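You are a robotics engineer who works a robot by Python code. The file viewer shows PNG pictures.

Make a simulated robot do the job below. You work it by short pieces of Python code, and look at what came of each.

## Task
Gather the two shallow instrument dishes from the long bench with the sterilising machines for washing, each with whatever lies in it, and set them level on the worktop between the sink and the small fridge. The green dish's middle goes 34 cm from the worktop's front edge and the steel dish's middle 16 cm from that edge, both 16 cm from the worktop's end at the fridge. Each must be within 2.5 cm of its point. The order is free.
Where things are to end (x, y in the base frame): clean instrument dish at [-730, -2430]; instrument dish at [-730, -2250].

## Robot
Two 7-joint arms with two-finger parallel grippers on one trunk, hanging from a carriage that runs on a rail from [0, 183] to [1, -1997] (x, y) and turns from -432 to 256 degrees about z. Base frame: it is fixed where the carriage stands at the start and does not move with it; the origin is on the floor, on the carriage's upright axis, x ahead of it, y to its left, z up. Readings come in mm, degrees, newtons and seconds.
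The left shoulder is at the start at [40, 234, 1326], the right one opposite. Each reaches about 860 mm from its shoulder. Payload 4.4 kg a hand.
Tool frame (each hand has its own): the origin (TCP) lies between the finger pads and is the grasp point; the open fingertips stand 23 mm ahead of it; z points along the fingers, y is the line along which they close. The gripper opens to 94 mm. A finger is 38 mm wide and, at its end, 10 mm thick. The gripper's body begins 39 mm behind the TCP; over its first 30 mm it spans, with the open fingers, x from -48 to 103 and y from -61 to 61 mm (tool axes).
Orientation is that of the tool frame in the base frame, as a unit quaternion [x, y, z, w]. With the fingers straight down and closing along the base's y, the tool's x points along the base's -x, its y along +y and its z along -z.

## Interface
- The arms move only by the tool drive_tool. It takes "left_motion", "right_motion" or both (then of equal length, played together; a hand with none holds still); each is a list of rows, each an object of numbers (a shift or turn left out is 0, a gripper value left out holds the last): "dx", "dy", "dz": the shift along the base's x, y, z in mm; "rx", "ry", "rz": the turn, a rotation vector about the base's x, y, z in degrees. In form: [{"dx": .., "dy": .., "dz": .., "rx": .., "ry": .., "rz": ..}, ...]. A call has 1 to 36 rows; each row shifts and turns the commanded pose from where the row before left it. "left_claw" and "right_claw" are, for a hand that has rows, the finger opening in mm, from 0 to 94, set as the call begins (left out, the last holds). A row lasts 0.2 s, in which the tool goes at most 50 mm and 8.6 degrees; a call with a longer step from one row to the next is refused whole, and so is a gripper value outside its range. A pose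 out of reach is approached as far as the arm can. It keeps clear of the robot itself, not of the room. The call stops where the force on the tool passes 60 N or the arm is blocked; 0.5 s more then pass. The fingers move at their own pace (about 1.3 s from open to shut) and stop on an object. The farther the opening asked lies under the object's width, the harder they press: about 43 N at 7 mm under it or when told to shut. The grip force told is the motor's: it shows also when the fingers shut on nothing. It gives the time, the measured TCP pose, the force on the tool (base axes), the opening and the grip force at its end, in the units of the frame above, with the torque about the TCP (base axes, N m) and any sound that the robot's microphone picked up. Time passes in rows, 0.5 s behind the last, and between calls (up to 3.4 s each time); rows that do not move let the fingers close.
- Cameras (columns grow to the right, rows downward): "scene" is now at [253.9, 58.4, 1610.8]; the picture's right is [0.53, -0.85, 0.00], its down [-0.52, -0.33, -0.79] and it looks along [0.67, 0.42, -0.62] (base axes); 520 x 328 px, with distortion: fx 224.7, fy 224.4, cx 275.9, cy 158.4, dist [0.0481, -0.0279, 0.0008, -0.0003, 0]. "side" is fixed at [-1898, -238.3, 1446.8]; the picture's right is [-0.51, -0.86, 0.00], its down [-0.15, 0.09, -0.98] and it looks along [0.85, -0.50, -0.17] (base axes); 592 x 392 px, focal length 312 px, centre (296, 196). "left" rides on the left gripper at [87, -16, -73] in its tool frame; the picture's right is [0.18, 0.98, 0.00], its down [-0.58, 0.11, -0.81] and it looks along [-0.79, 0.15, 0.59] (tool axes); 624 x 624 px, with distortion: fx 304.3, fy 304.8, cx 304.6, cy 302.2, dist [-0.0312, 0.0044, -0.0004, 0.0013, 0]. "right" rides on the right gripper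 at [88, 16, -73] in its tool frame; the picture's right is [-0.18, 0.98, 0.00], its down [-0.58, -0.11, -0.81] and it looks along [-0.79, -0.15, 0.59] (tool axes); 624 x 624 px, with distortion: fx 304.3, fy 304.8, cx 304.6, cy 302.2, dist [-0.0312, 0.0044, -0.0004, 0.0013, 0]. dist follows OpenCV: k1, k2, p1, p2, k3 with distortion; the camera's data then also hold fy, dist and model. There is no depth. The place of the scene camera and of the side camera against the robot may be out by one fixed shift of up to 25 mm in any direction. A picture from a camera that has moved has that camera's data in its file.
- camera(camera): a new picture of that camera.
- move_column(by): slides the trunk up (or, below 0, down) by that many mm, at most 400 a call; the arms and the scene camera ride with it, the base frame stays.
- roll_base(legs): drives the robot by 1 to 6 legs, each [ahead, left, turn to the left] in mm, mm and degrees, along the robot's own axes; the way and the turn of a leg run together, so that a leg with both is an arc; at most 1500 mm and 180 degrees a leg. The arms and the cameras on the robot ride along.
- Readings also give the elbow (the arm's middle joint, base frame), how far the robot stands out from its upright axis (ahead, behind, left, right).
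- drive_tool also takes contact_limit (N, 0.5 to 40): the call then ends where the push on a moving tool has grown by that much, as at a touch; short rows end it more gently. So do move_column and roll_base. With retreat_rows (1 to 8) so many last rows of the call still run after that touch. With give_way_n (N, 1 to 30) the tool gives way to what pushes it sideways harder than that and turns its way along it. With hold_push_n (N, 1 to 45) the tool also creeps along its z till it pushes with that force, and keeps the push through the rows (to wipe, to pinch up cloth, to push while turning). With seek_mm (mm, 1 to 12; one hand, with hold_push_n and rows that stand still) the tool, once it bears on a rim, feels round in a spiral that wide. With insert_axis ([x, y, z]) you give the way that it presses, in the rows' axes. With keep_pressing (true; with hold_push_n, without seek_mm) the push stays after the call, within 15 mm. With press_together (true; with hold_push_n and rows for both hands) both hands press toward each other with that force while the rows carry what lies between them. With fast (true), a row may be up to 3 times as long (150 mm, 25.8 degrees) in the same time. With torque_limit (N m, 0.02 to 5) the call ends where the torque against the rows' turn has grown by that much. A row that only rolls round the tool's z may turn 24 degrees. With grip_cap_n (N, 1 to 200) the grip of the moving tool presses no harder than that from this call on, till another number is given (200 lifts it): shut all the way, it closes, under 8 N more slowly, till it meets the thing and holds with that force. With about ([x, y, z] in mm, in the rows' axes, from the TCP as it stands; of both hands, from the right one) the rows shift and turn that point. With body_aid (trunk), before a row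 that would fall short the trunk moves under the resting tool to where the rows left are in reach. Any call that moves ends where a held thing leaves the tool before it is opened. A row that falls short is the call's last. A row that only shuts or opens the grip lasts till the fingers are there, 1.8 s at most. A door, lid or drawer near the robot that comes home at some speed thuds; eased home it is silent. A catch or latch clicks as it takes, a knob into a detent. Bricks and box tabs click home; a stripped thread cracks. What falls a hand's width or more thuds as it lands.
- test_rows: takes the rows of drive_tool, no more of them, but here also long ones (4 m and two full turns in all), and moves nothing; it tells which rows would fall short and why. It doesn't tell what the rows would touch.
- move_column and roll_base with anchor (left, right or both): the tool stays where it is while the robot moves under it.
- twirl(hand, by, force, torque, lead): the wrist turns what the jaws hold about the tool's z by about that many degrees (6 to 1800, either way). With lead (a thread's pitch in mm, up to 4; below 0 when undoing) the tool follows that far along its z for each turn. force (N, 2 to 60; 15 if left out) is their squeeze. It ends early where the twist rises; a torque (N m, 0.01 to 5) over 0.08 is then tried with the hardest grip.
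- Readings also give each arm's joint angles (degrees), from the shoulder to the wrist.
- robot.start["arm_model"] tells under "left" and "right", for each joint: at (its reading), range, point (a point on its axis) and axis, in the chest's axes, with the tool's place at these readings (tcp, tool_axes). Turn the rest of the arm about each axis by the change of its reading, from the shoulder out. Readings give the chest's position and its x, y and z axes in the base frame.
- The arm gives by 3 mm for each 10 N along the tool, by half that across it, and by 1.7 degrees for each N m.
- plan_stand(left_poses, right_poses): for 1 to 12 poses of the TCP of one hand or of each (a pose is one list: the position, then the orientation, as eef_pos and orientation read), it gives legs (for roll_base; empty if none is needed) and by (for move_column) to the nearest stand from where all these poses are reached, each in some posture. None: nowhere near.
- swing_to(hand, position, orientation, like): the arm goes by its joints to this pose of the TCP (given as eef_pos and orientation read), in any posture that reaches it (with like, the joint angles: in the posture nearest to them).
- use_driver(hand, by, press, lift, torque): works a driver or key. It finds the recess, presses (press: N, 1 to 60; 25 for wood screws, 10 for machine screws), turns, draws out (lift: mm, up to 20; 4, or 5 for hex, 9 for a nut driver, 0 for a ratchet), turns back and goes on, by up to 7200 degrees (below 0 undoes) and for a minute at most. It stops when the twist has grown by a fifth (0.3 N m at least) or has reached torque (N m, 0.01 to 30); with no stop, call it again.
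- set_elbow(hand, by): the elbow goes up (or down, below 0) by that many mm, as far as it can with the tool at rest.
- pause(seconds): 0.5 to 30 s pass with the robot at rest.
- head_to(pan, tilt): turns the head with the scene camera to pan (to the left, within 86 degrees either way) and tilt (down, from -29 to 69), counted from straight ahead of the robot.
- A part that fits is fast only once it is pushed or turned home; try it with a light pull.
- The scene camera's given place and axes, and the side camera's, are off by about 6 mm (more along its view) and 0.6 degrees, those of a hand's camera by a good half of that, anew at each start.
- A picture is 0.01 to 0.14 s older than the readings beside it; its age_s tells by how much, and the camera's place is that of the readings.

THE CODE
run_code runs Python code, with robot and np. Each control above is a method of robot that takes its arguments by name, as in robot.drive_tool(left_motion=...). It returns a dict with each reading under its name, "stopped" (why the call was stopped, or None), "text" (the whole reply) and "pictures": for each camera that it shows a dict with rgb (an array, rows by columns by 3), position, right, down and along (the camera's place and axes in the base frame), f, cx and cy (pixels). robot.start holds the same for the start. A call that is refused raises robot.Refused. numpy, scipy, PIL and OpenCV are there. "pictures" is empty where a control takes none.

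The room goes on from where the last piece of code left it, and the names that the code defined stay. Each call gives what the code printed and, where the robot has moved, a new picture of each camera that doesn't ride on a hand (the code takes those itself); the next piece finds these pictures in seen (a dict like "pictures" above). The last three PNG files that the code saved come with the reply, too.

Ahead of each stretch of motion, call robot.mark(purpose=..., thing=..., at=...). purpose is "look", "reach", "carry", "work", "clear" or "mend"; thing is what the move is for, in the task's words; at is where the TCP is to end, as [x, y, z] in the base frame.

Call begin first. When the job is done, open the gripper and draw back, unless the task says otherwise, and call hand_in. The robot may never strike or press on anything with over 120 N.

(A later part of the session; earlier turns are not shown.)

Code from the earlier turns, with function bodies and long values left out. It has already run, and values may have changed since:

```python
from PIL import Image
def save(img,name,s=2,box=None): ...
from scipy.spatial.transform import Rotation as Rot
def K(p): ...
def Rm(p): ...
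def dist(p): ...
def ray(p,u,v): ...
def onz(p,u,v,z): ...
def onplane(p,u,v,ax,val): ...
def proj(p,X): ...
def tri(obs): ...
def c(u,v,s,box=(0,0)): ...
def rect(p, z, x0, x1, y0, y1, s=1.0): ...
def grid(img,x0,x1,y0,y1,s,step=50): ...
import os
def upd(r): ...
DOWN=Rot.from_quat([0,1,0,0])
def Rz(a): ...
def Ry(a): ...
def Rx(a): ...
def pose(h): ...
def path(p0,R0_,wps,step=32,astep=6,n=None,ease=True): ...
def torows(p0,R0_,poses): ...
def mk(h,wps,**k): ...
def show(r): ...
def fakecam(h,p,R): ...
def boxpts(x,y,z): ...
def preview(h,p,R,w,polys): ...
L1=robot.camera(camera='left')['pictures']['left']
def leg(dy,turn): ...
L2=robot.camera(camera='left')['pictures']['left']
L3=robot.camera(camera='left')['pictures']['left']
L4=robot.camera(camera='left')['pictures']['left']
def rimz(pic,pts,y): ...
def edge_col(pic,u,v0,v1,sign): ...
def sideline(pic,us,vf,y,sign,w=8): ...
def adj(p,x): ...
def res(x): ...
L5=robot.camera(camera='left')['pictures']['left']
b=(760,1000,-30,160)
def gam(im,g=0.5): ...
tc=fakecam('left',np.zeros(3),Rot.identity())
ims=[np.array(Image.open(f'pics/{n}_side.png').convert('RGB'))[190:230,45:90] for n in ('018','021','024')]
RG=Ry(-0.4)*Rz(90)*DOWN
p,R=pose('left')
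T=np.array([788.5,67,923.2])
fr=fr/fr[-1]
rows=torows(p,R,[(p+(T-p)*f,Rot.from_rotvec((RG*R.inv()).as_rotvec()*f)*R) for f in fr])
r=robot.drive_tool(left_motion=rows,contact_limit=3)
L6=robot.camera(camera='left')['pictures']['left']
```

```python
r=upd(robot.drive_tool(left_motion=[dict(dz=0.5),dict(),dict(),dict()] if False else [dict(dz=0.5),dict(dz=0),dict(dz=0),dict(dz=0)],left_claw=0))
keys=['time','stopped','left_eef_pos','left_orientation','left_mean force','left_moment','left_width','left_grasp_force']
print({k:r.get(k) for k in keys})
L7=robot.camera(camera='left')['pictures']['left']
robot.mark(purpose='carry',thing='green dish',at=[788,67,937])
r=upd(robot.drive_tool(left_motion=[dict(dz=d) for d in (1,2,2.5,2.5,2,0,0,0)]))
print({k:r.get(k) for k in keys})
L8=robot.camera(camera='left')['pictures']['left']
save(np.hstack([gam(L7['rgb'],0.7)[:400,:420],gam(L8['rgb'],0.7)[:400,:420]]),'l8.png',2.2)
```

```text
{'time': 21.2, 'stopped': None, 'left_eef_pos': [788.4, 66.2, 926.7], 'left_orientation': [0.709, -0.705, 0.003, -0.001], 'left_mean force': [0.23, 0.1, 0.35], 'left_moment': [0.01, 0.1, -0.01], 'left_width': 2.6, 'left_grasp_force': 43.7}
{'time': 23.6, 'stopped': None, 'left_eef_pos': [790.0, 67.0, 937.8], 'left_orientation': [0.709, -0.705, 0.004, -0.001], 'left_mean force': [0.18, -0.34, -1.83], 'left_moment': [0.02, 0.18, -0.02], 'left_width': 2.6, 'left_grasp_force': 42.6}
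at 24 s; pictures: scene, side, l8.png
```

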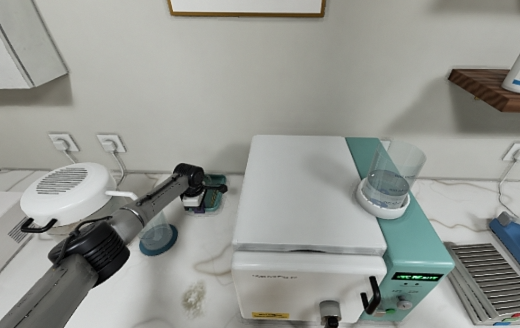

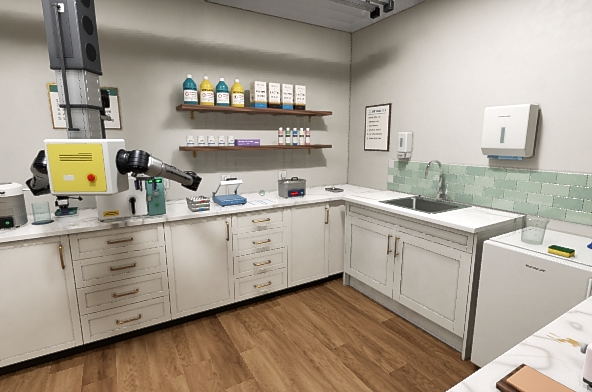

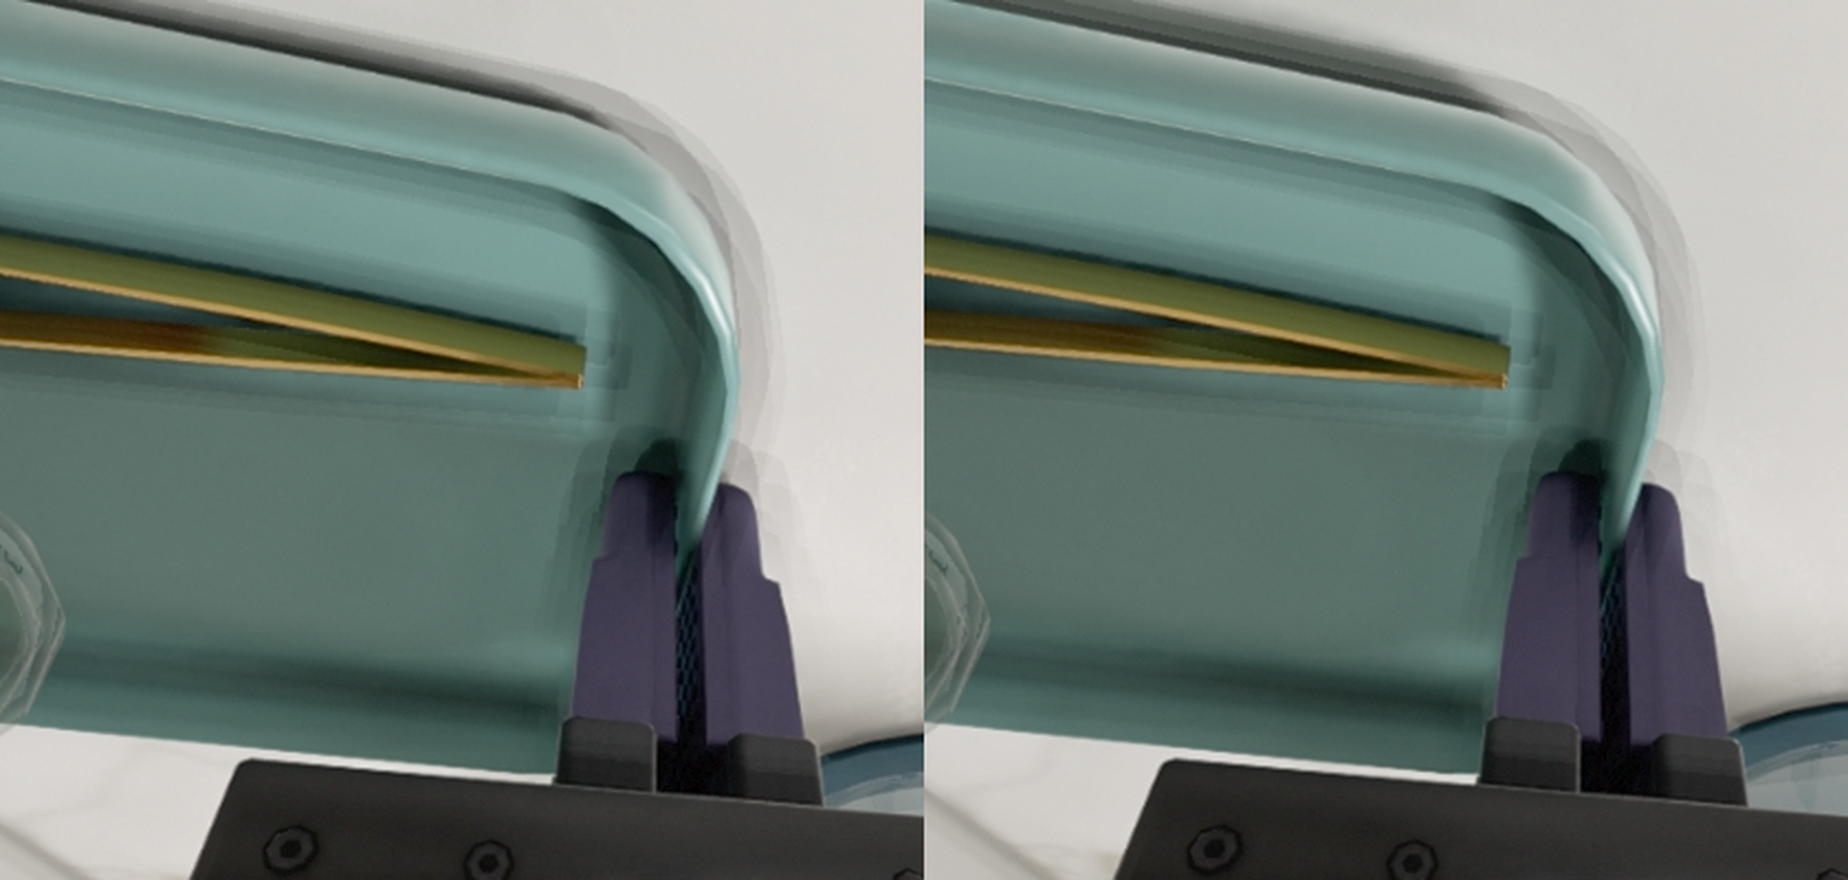

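```python
RGl=Ry(-0.7)*Rz(90)*DOWN
rows=mk('left',[((778,57,956),RGl),((700,36,972),RGl),((600,40,978),Rz(-3)*RGl)],step=20)
print(len(rows),robot.test_rows(left_motion=rows)['text'])
robot.mark(purpose='carry',thing='green dish',at=[600,40,978])
r=robot.drive_tool(left_motion=rows); show(r)
L9=robot.camera(camera='left')['pictures']['left']
save(np.hstack([gam(L8['rgb'],0.7)[:400,:420],gam(L9['rgb'],0.7)[:400,:420]]),'l9.png',2.2)
```

```text
15 every row is in reach
time: 27.1
left_eef_pos: [599.2, 39.9, 978.6]
left_orientation: [-0.687, 0.727, -0.004, 0.007]
left_ft_force: [0.2, 0.0, -1.8]
left_moment: [-0.02, 0.2, 0.0]
left_width: 2.6
left_grasp_force: 43.4
left_joint angles: [25.2, 70.1, -41.3, 103.8, 67.9, -80.4, 143.6]
left_elbow: [400.1, 290.1, 1206.8]
right_eef_pos: [263.0, -422.3, 1149.8]
right_orientation: [0.259, 0.966, 0.0, 0.0]
right_ft_force: [0.9, 0.2, -0.1]
right_moment: [0.03, 0.03, 0.01]
right_width: 93.7
right_grasp_force: 0.1
right_joint angles: [61.6, 30.9, -61.5, 131.0, 78.9, -115.0, 91.6]
right_elbow: [94.1, -667.0, 1179.8]
left joints allow a turn about the tool's z of: [320.0, -30.0]
trunk travel left (down, up): [-464.0, 306.0]
robot x, y, heading: [1.0, -149.2, -29.8]
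stands out: [504.0, 94.0, 657.0, 480.0]
chest position: [-0.2, -149.5, 1326.6]
chest axes: [[0.8649, -0.502, -0.0001], [0.502, 0.8649, -0.0001], [0.0001, 0.0, 1.0]]
head pan, tilt: [31.9, 38.1]
at 27 s; pictures: scene, side, l9.png
```

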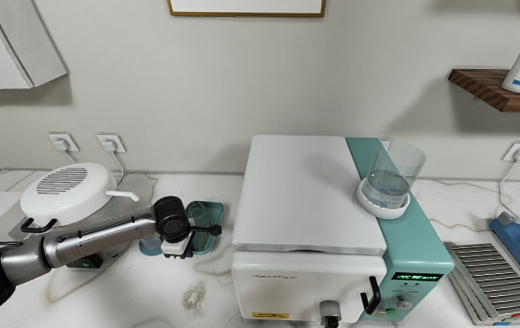

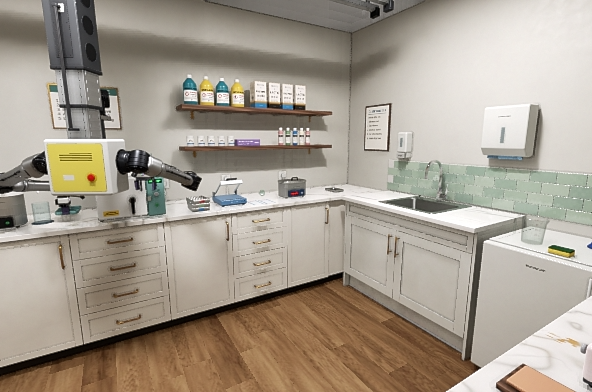

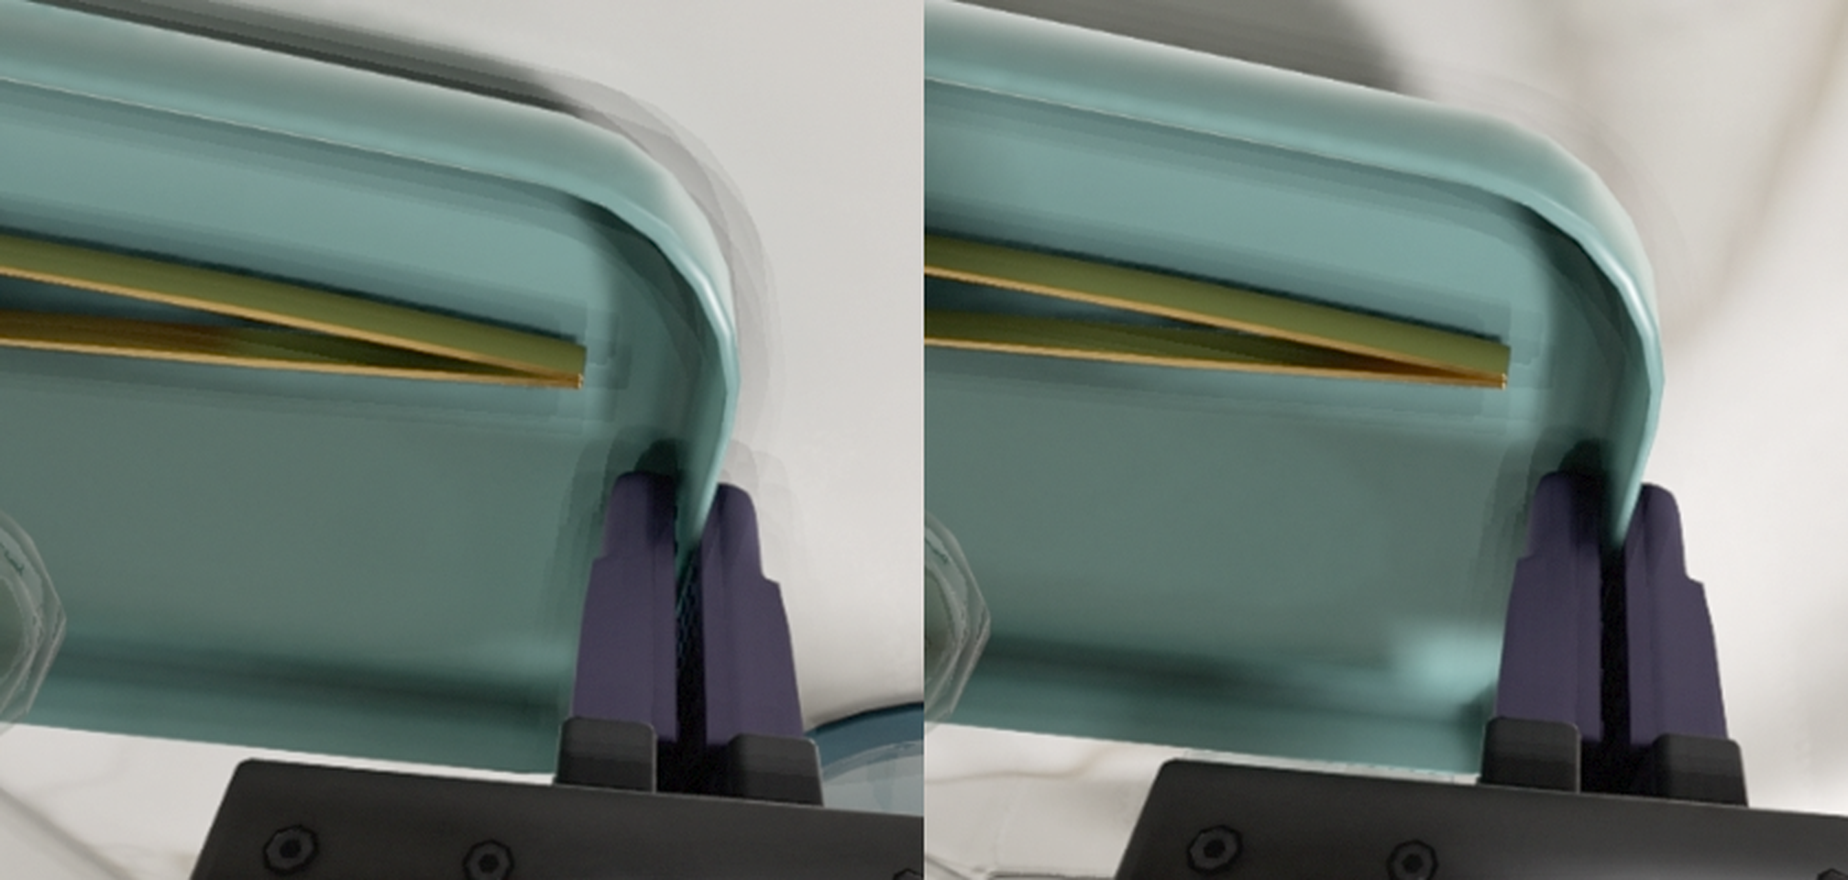

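```python
wps=[((500,66,982),Rz(-17)*RGl),((410,92,985),Rz(-50)*RGl),((343,90,985),Rz(-90)*RGl)]
p,R=pose('left'); ps=path(p,R,wps,step=20,astep=4.5)
def dishpts(p,R,L=187,W=65,off=0):
    # dish lies along -tool y
    e=[(sx*W+off,-l,0) for sx in(-1,1) for l in np.linspace(0,L,8)]+[(x+off,-L,0) for x in np.linspace(-W,W,6)]
    return R.apply(e)+p
for q,Q in ps[::2]+[ps[-1]]:
    d=dishpts(q,Q); da=np.hypot(np.maximum(455-d[:,0],0),np.maximum(d[:,1]+140,0)).min(); db=np.hypot(d[:,0]-681,d[:,1]-177).min()-47
    print(q.round(),round(da),round(db))
rows=torows(p,R,ps); print(len(rows),robot.test_rows(left_motion=rows)['text'])
```

```text
[597.  40. 979.] 104 29
[585.  44. 979.] 104 29
[562.  49. 980.] 102 29
[531.  58. 981.] 97 35
[498.  67. 982.] 88 49
[470.  76. 983.] 77 70
[445.  85. 984.] 65 98
[423.  91. 985.] 54 129
[404.  92. 985.] 44 161
[386.  92. 985.] 51 188
[370.  92. 985.] 60 209
[357.  91. 985.] 60 223
[349.  91. 985.] 56 232
[345.  90. 985.] 61 238
[343.  90. 985.] 64 240
[343.  90. 985.] 64 240
29 left hand would fall short: row 24, 26 (row 24: joint 4 at its end (1 is at the shoulder); short by 4.0 mm and 2.0 degrees; the last pose is in reach with the trunk moved by 50.0 mm; with body_aid the robot looks for a place from which the rows are in reach)
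at 27 s; pictures: scene, side
```

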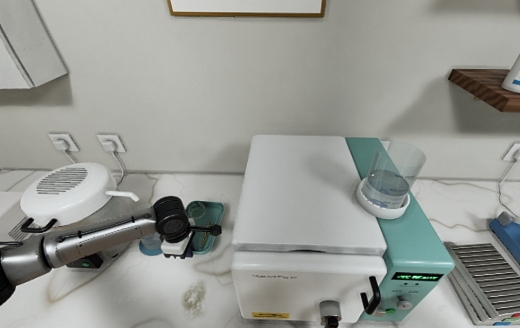

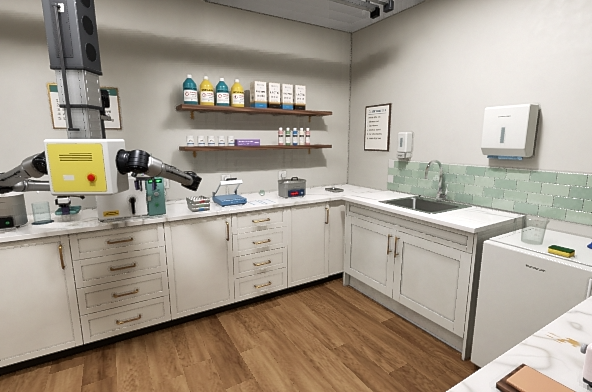

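```python
wps=[((505,68,978),Rz(-16)*RGl),((420,100,975),Rz(-50)*RGl),((362,108,972),Rz(-90)*RGl)]
p,R=pose('left'); ps=path(p,R,wps,step=20,astep=4.8)
da=min(np.hypot(np.maximum(455-dishpts(q,Q)[:,0],0),np.maximum(dishpts(q,Q)[:,1]+140,0)).min() for q,Q in ps)
db=min(np.hypot(dishpts(q,Q)[:,0]-681,dishpts(q,Q)[:,1]-177).min()-47 for q,Q in ps)
rows=torows(p,R,ps); t=robot.test_rows(left_motion=rows)['text']; print(len(rows),da,db,t)
if t.startswith('every'):
    robot.mark(purpose='carry',thing='green dish',at=[362,108,972])
    r=robot.drive_tool(left_motion=rows); show(r)
    L10=robot.camera(camera='left')['pictures']['left']
    save(gam(L10['rgb'],0.7),'l10.png',1.5)
```

```text
28 50.97319982113315 27.8646120141089 every row is in reach
time: 32.9
left_eef_pos: [362.9, 108.6, 971.7]
left_orientation: [-0.003, 1.0, -0.008, -0.002]
left_ft_force: [-0.8, -0.4, -2.2]
left_moment: [0.2, 0.01, -0.01]
left_width: 2.6
left_grasp_force: 42.9
left_joint angles: [-1.8, 98.7, -54.7, 140.9, 45.2, -49.5, 93.8]
left_elbow: [354.1, 348.3, 1355.6]
right_eef_pos: [263.1, -422.3, 1149.9]
right_orientation: [0.259, 0.966, 0.0, 0.0]
right_ft_force: [1.0, -0.1, -0.3]
right_moment: [0.01, 0.01, -0.03]
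right_width: 93.7
right_grasp_force: 0.1
right_joint angles: [61.6, 30.9, -61.5, 131.0, 78.9, -115.0, 91.6]
right_elbow: [94.1, -667.0, 1179.8]
left joints allow a turn about the tool's z of: [360.0, -80.0]
trunk travel left (down, up): [-464.0, 306.0]
robot x, y, heading: [1.0, -149.2, -29.8]
stands out: [429.0, 94.0, 683.0, 480.0]
chest position: [-0.2, -149.5, 1326.6]
chest axes: [[0.8649, -0.502, -0.0001], [0.502, 0.8649, -0.0001], [0.0001, 0.0, 1.0]]
head pan, tilt: [31.9, 38.1]
at 33 s; pictures: scene, side, l10.png
```

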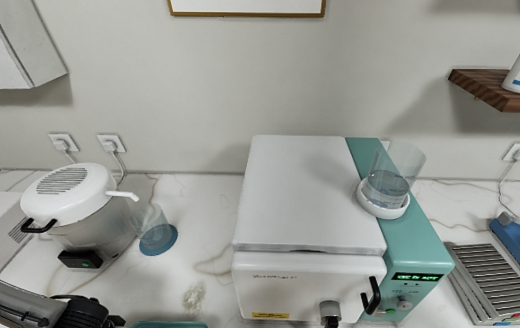

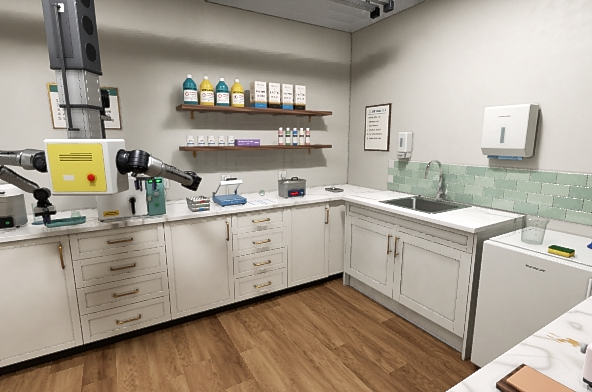

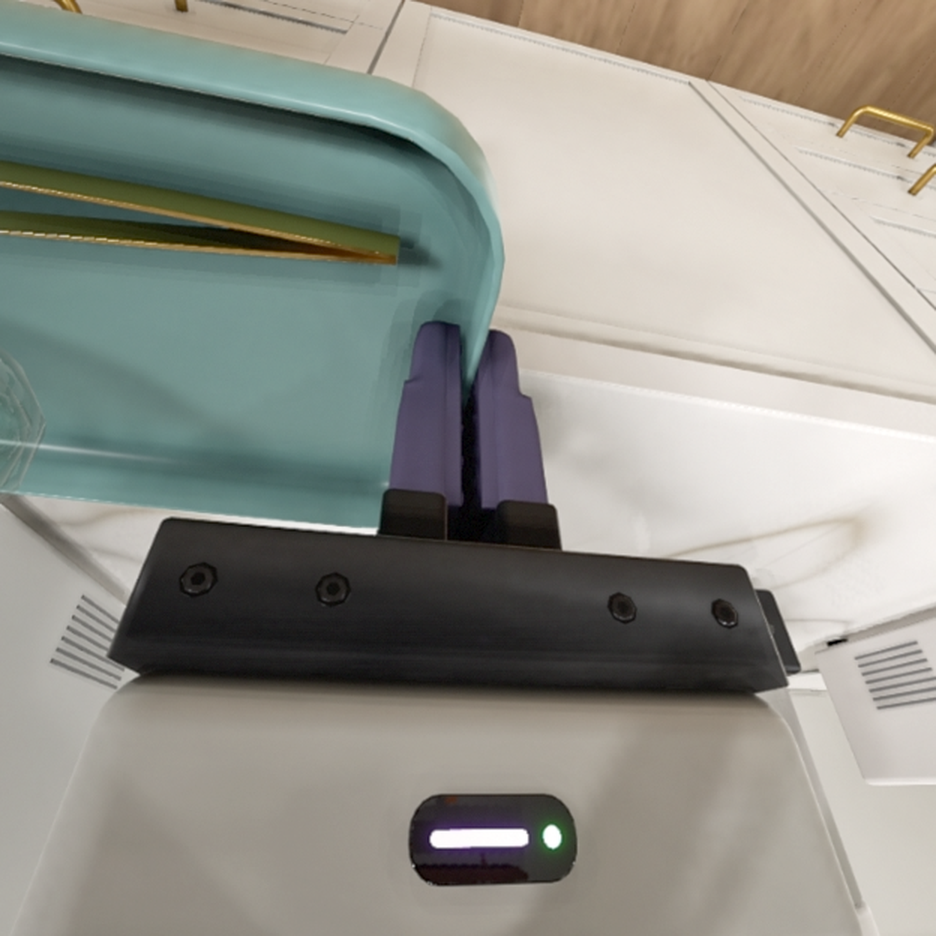

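```python
robot.mark(purpose='carry',thing='green dish',at=[186,-1475,972])
r=robot.roll_base(legs=[leg(-350,29.8),[0,-1381,0]]); show(r)
L11=robot.camera(camera='left')['pictures']['left']
R1=robot.camera(camera='right')['pictures']['right']
save(gam(L11['rgb'],0.7),'l11.png',1.2); save(R1['rgb'],'r1.png',2)
```

```text
time: 42.1
left_eef_pos: [192.0, -1484.5, 971.4]
left_orientation: [-0.253, 0.967, -0.005, 0.0]
left_ft_force: [0.2, -0.6, -2.0]
left_moment: [0.18, 0.09, 0.0]
left_width: 2.6
left_grasp_force: 43.1
left_joint angles: [-1.8, 98.5, -54.5, 140.8, 45.3, -50.0, 93.2]
left_elbow: [69.7, -1276.9, 1359.2]
right_eef_pos: [364.1, -1995.3, 1150.1]
right_orientation: [0.007, 1.0, 0.0, 0.0]
right_ft_force: [-0.1, -0.1, 0.3]
right_moment: [0.04, 0.0, 0.01]
right_width: 93.7
right_grasp_force: 0.0
right_joint angles: [61.6, 30.9, -61.5, 131.0, 78.9, -115.0, 91.6]
right_elbow: [336.6, -2292.7, 1179.5]
trunk travel left (down, up): [-464.0, 306.0]
robot x, y, heading: [-2.6, -1887.2, -0.7]
stands out: [428.0, 94.0, 683.0, 480.0]
chest position: [0.5, -1886.2, 1325.6]
chest axes: [[0.9999, -0.0134, -0.0004], [0.0134, 0.9999, -0.0002], [0.0004, 0.0002, 1.0]]
head pan, tilt: [31.9, 38.1]
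at 42 s; pictures: scene, side, l11.png, r1.png
```

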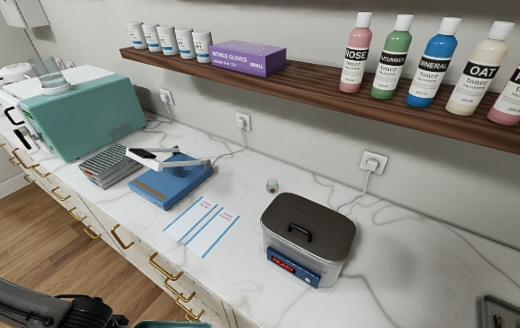

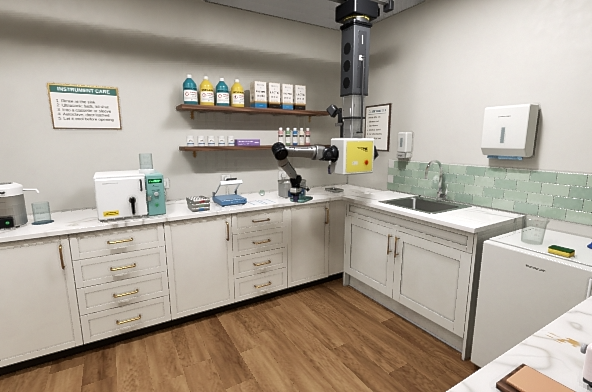

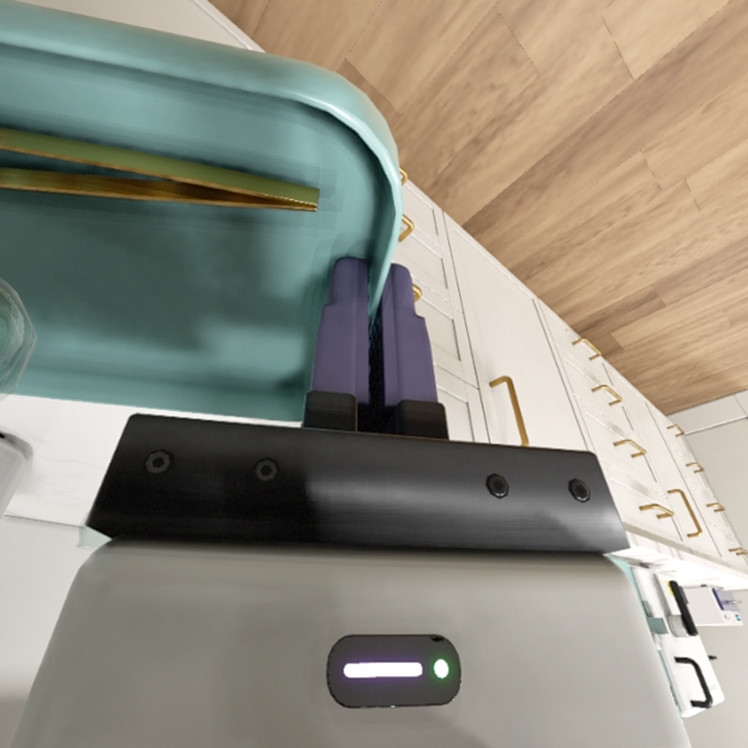

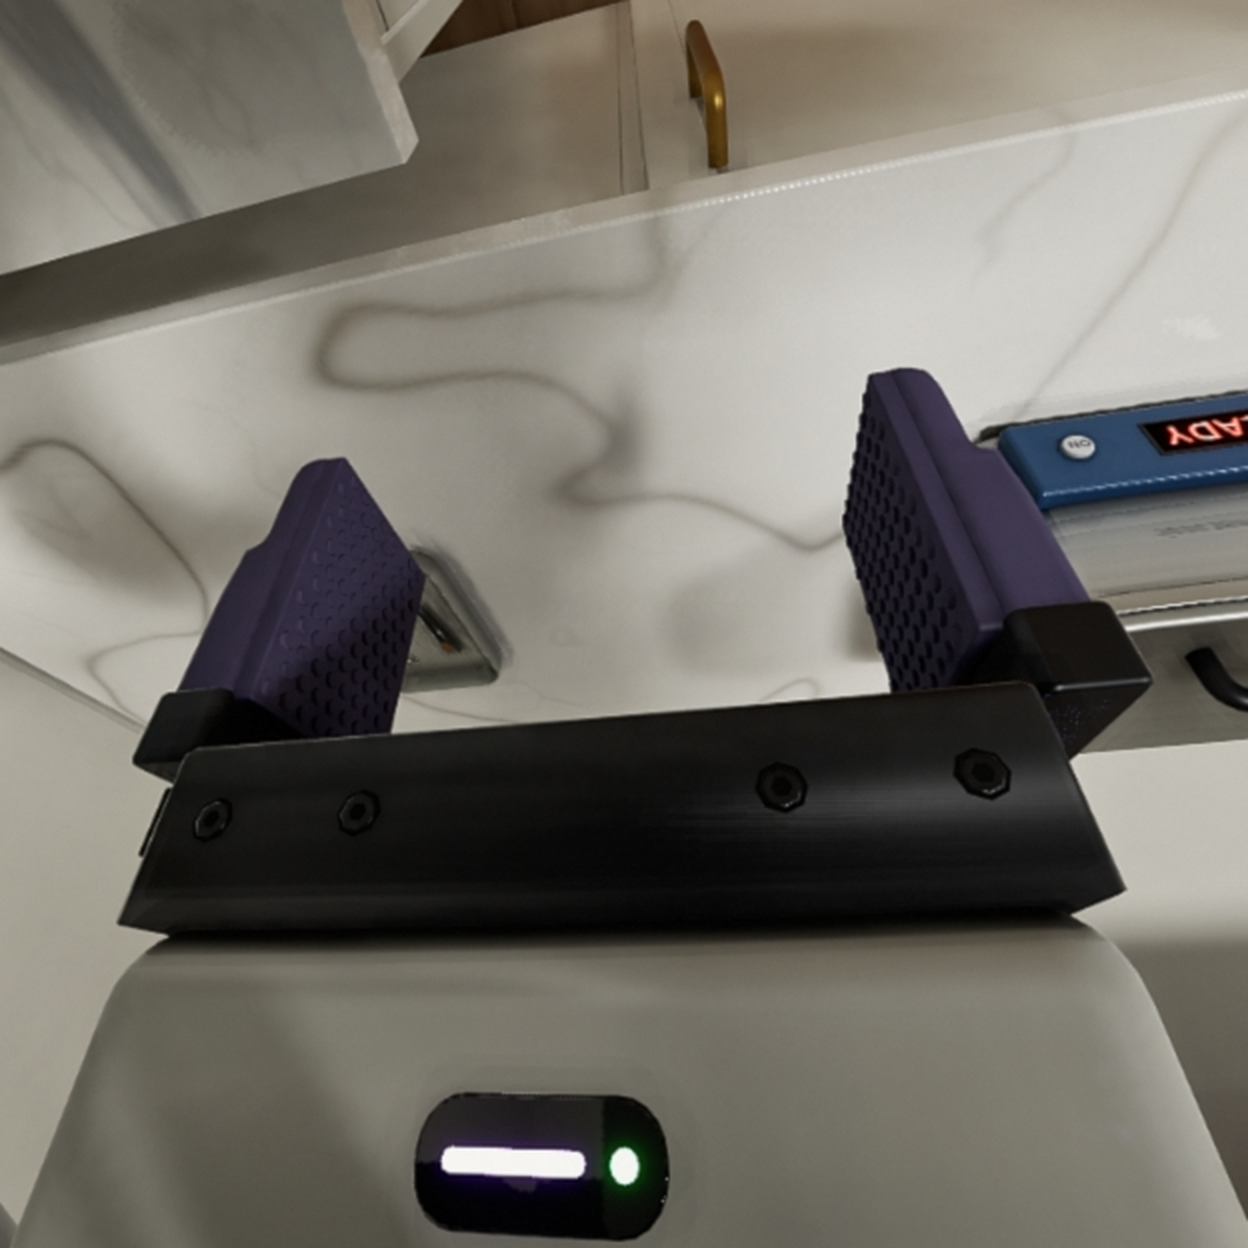

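```python
S2=seen['scene']
robot.mark(purpose='look',thing='steel dish',at=[364,-1995,1150])
r=upd(robot.head_to(pan=-30,tilt=50)); print(r['head pan, tilt'],list(r['pictures'].keys()))
S3=robot.camera(camera='scene')['pictures']['scene']; print(S3['position'])
save(S3['rgb'],'s3.png',3)
b=(520,880,-2380,-2060)
Image.fromarray(np.hstack([grid(rect(q,920,*b,2.5),*b,2.5,20) for q in (S3,R1)])).save('rect5.png')
```

```text
[-29.9, 50.0] []
[  243.7 -1937.6  1590.2]
at 44 s; pictures: scene, side, s3.png, rect5.png
```

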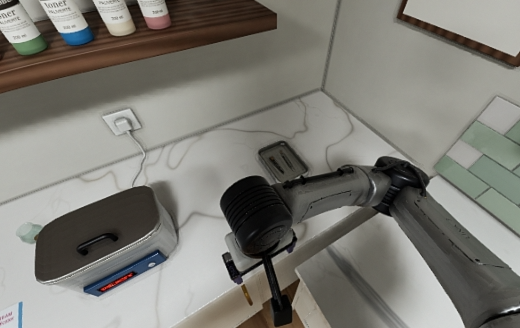

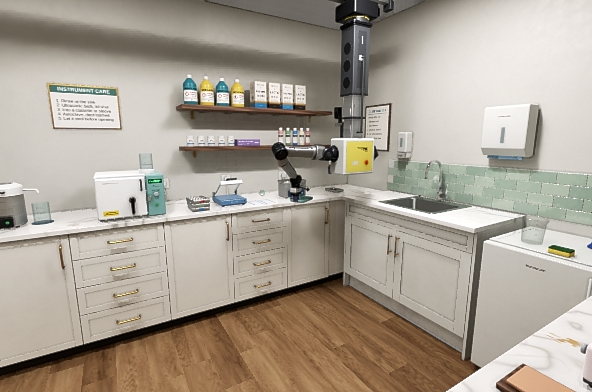

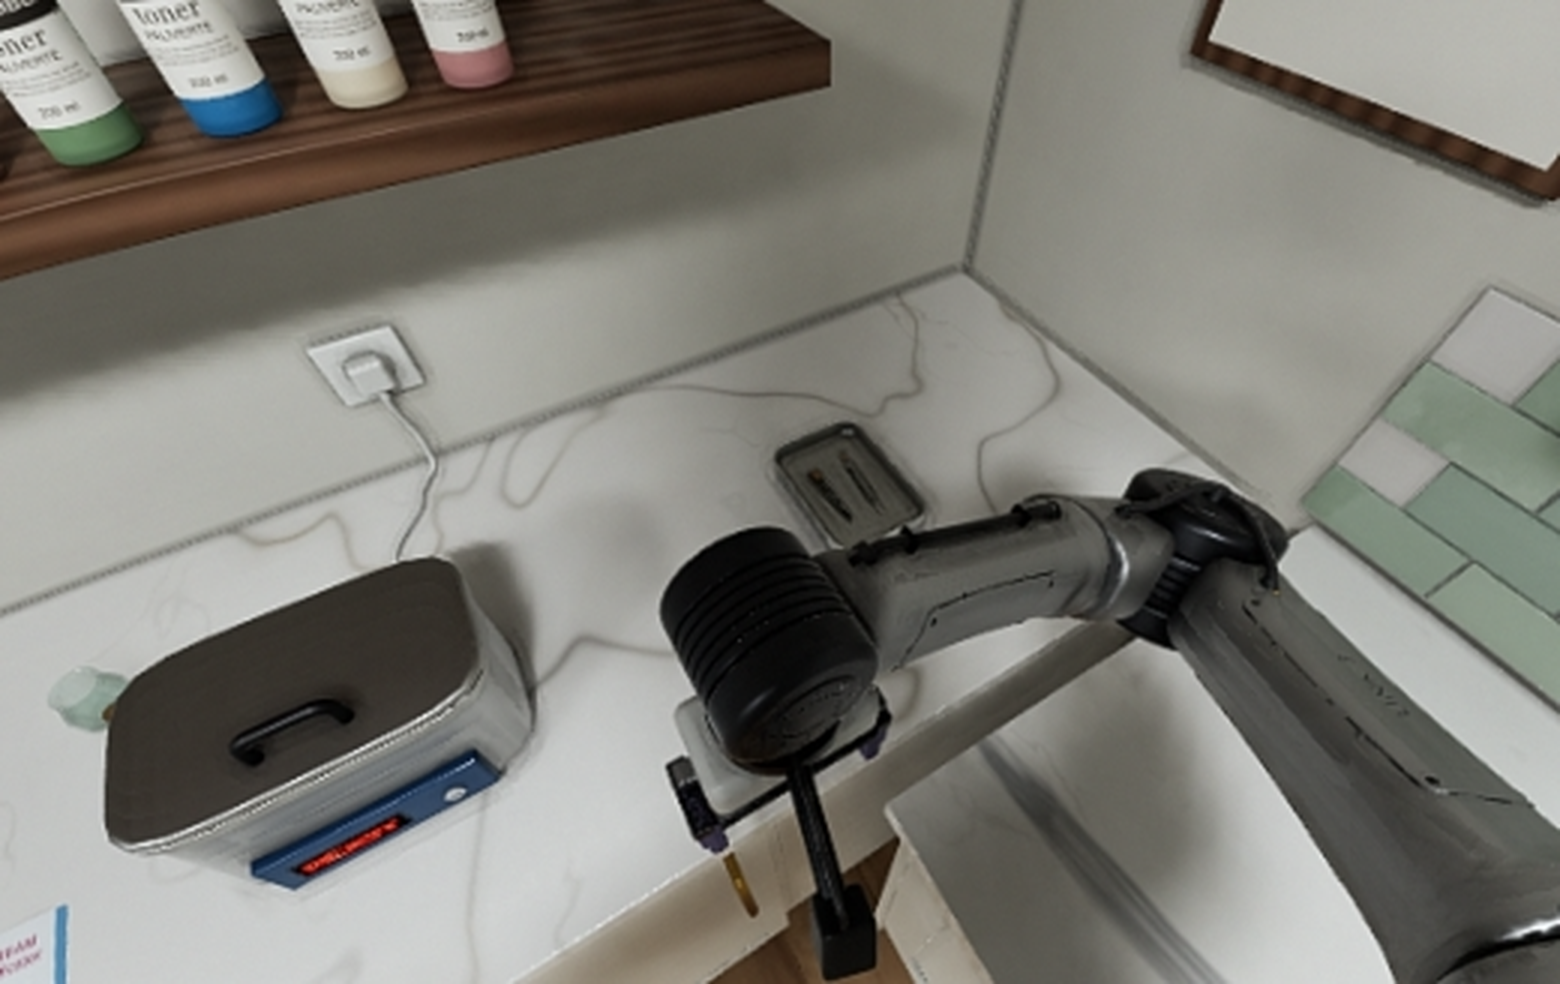

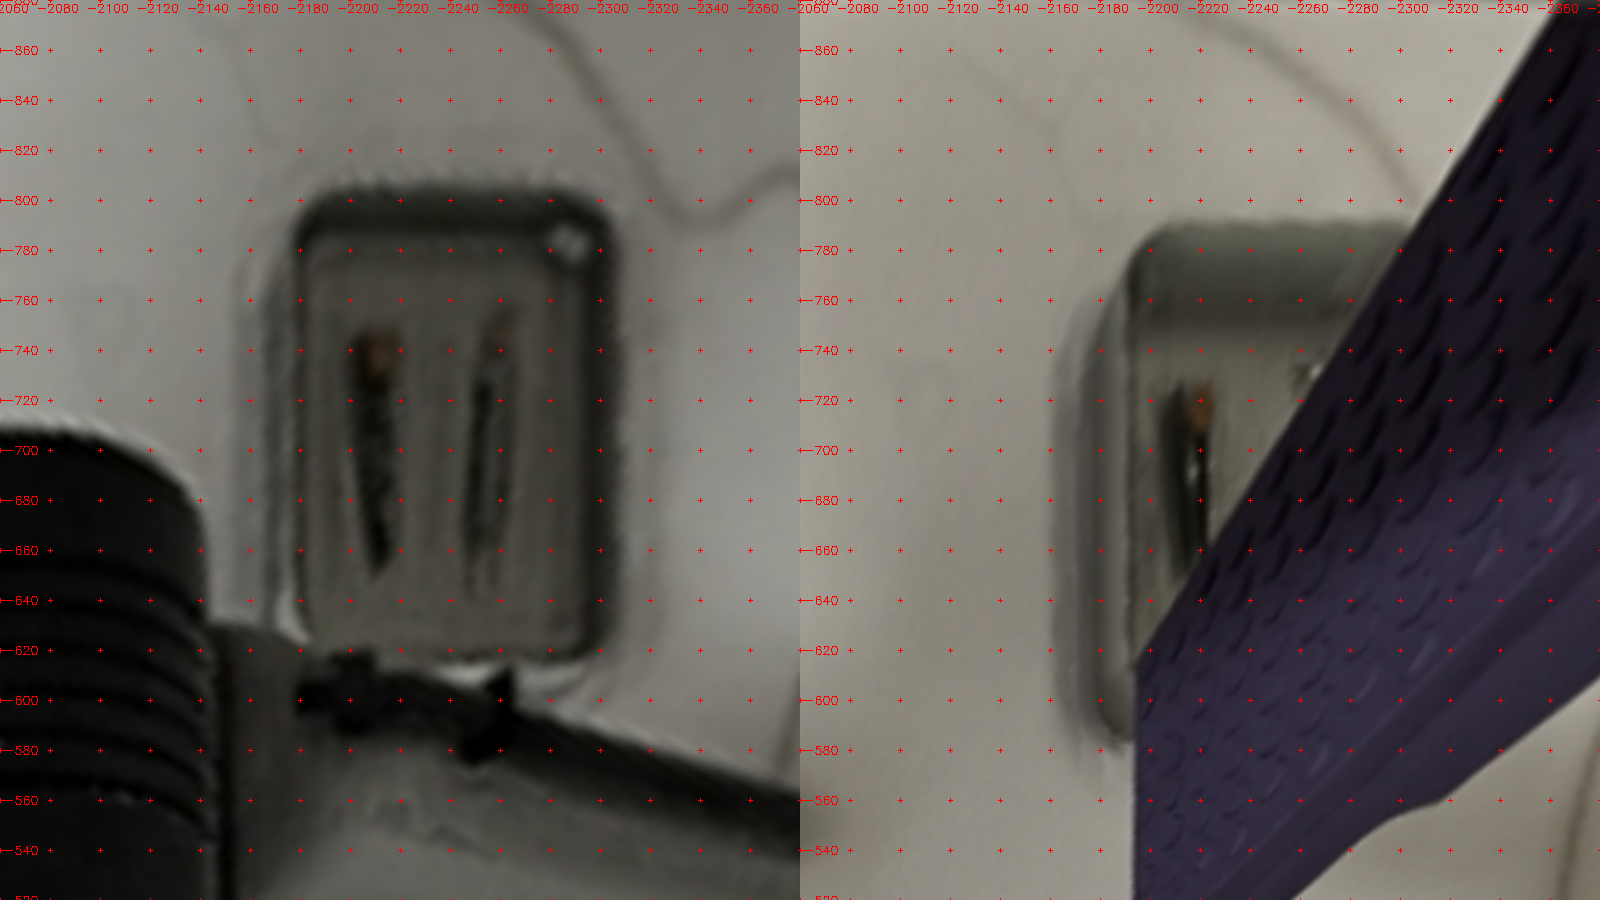

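```python
RS=Rz(90)*DOWN
rows=mk('right',[((510,-2160,1060),Rz(55)*DOWN),((605,-2250,975),RS)],step=32,astep=7)
t=robot.test_rows(right_motion=rows+[dict(dz=-49)])['text']; print(len(rows),t)
if t.startswith('every'):
    robot.mark(purpose='reach',thing='steel dish',at=[605,-2250,975])
    r=robot.drive_tool(right_motion=rows,right_claw=26); show(r)
    R2=robot.camera(camera='right')['pictures']['right']
    save(gam(R2['rgb'],0.8),'r2.png',2)
```

```text
18 every row is in reach
time: 47.8
left_eef_pos: [192.3, -1484.5, 971.5]
left_orientation: [-0.253, 0.967, -0.005, 0.0]
left_ft_force: [-0.2, -0.5, -2.1]
left_moment: [0.15, 0.09, -0.02]
left_width: 2.6
left_grasp_force: 42.5
left_joint angles: [-1.9, 98.2, -54.6, 140.5, 45.1, -50.0, 93.2]
left_elbow: [68.9, -1277.7, 1353.3]
right_eef_pos: [604.4, -2250.3, 975.4]
right_orientation: [0.708, -0.706, 0.001, 0.002]
right_ft_force: [-0.2, 0.7, -0.3]
right_moment: [0.01, 0.0, 0.02]
right_width: 26.4
right_grasp_force: 0.0
right_joint angles: [66.4, 43.1, -80.9, 69.2, 76.2, -77.4, -64.6]
right_elbow: [306.1, -2358.1, 1214.1]
right joints allow a turn about the tool's z of: [240.0, -100.0]
trunk travel left (down, up): [-464.0, 306.0]
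robot x, y, heading: [-2.6, -1887.4, -0.7]
stands out: [660.0, 94.0, 683.0, 540.0]
chest position: [0.1, -1886.5, 1329.3]
chest axes: [[0.9999, -0.0134, 0.0], [0.0134, 0.9999, 0.0], [0.0, 0.0, 1.0]]
head pan, tilt: [-30.0, 50.0]
at 48 s; pictures: scene, side, r2.png
```

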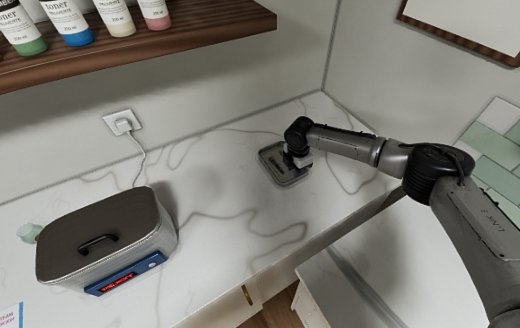

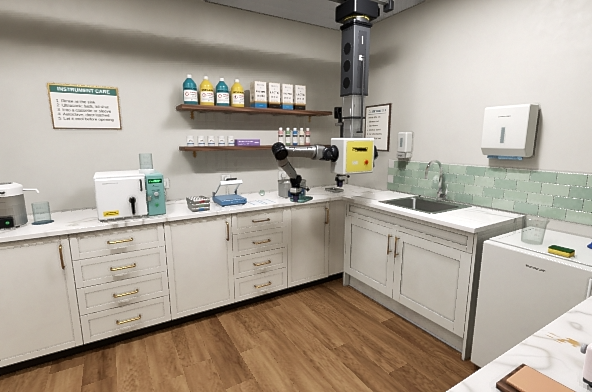

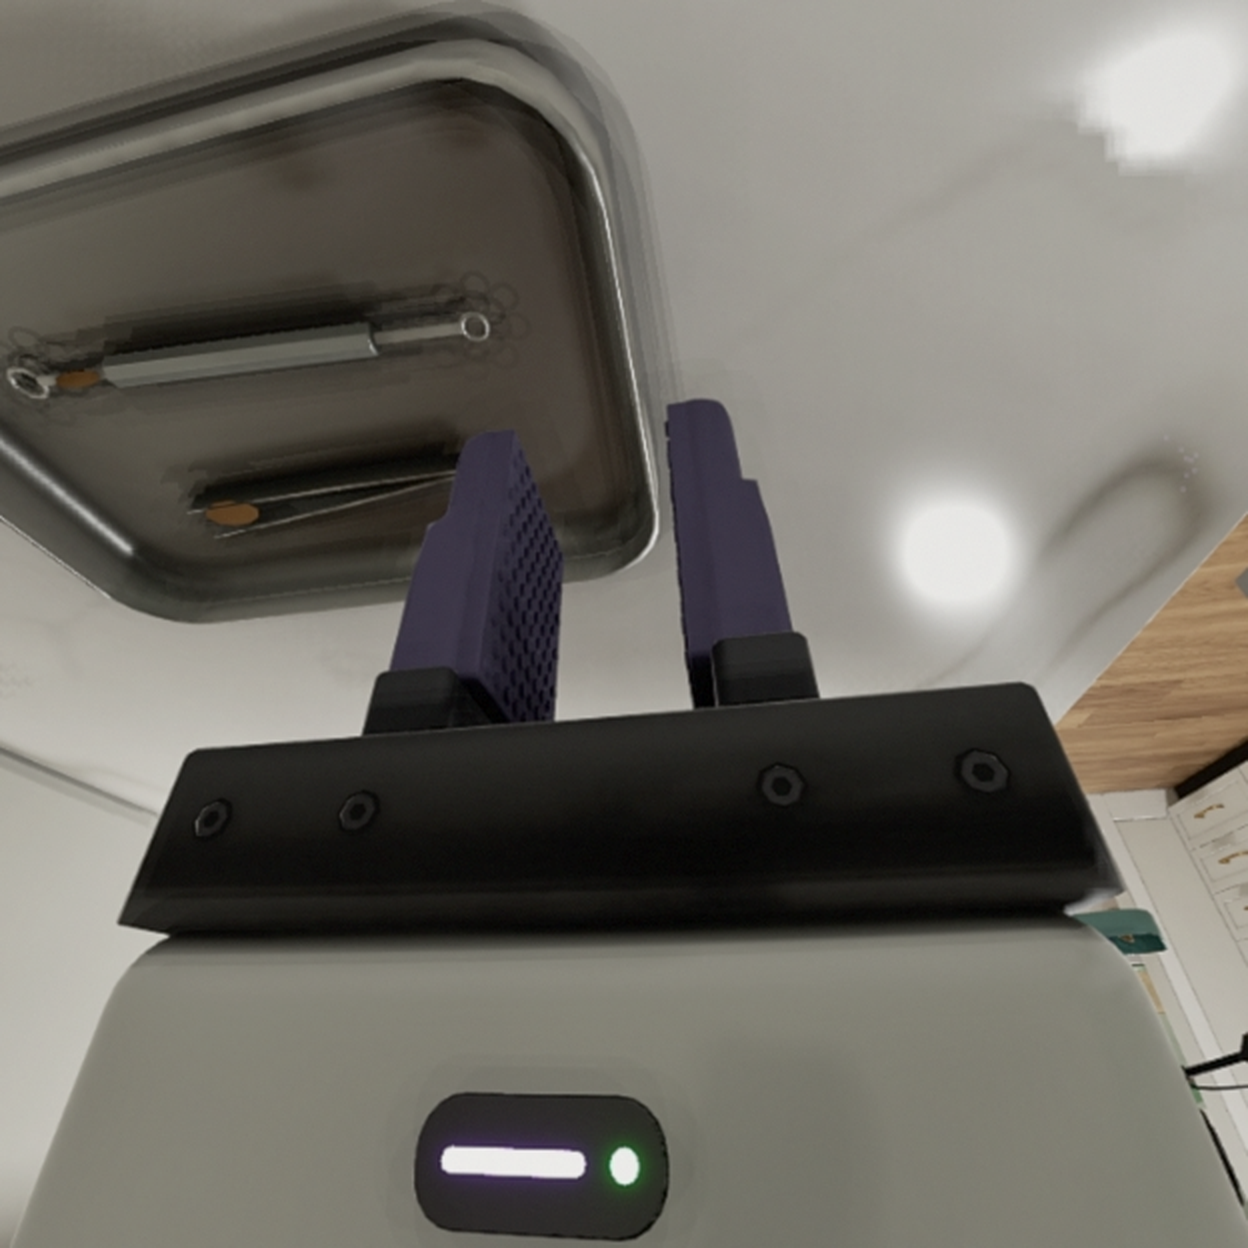

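```python
tr=fakecam('right',np.zeros(3),Rot.identity())
dw=(93.7-26.4)/2
sh=lambda d: dict(tr,position=tr['position']+np.array([0,d,0]))
print('near -y',tri([(tr,*c(514,432,2)),(sh(dw),*c(345,458,2))]),'far',tri([(tr,*c(562,556,2)),(sh(dw),*c(425,577,2))]),'near +y',tri([(tr,*c(668,405,2)),(sh(-dw),*c(869,375,2))]))
print('stain',tri([(R2,*c(232,514,2)),(R1,*c(447,646,2))]))
b=(580,820,-2340,-2160)
Image.fromarray(np.hstack([grid(rect(q,922,*b,4),*b,4,10) for q in (R2,R1)])).save('rect6.png')
for z in (916,920,924):
    print(z,'front',[onz(R2,*c(u,v,2),z)[:2].round(1) for u,v in [(607,220),(655,490)]],'left',[onz(R2,*c(u,v,2),z)[:2].round(1) for u,v in [(400,602),(230,620)]],'far',[onz(R2,*c(u,v,2),z)[:2].round(1) for u,v in [(5,520),(100,590)]],'right',[onz(R2,*c(u,v,2),z)[:2].round(1) for u,v in [(5,197),(400,88)]])
    print(z,'R1 left',onz(R1,*c(460,622,2),z).round(1),'far',onz(R1,*c(440,688,2),z).round(1))
print('corner wt',onz(R1,*c(405,162,2),900).round(),onz(S3,*c(887,806,3),900).round(),'bath',onz(R1,*c(1100,413,2),915).round(), onz(R1,*c(1200,605,2),1035).round(), onz(S3,*c(300,787,3),1035).round())
```

```text
near -y (array([ 23.8, -13.5,  18.5]), array([0.2, 0.2])) far (array([-12.3, -13.5,  18.7]), array([0.4, 0.4])) near +y (array([24.1, 14.6, 18.4]), array([0.1, 0.1]))
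stain (array([  728.5, -2225.9,   912.7]), array([2.1, 2.1]))
916 front [array([  599. , -2286.3]), array([  598.4, -2212.9])] left [array([  696.8, -2175.2]), array([  767.4, -2176.2])] far [array([  802.6, -2238.4]), array([  802.6, -2201.7])] right [array([  714.7, -2313.5]), array([  630.3, -2313.6])]
916 R1 left [  685.3 -2194.7   916. ] far [  795.3 -2263.    916. ]
920 front [array([  598.7, -2287.8]), array([  598.1, -2216.6])] left [array([  693.6, -2180.1]), array([  762., -2181.])] far [array([  796.2, -2241.4]), array([  796.1, -2205.8])] right [array([  710.9, -2314.2]), array([  629.1, -2314.3])]
920 R1 left [  680.  -2191.9   920. ] far [  788.6 -2259.3   920. ]
924 front [array([  598.4, -2289.3]), array([  597.8, -2220.3])] left [array([  690.3, -2184.9]), array([  756.6, -2185.9])] far [array([  789.8, -2244.3]), array([  789.7, -2209.8])] right [array([  707.1, -2314.9]), array([  627.8, -2315. ])]
924 R1 left [  674.7 -2189.1   924. ] far [  781.8 -2255.6   924. ]
corner wt [  357. -2089.   900.] [  365. -2074.   900.] bath [  554. -1731.   915.] [  590. -1720.  1035.] [  584. -1671.  1035.]
at 48 s; pictures: rect6.png
```

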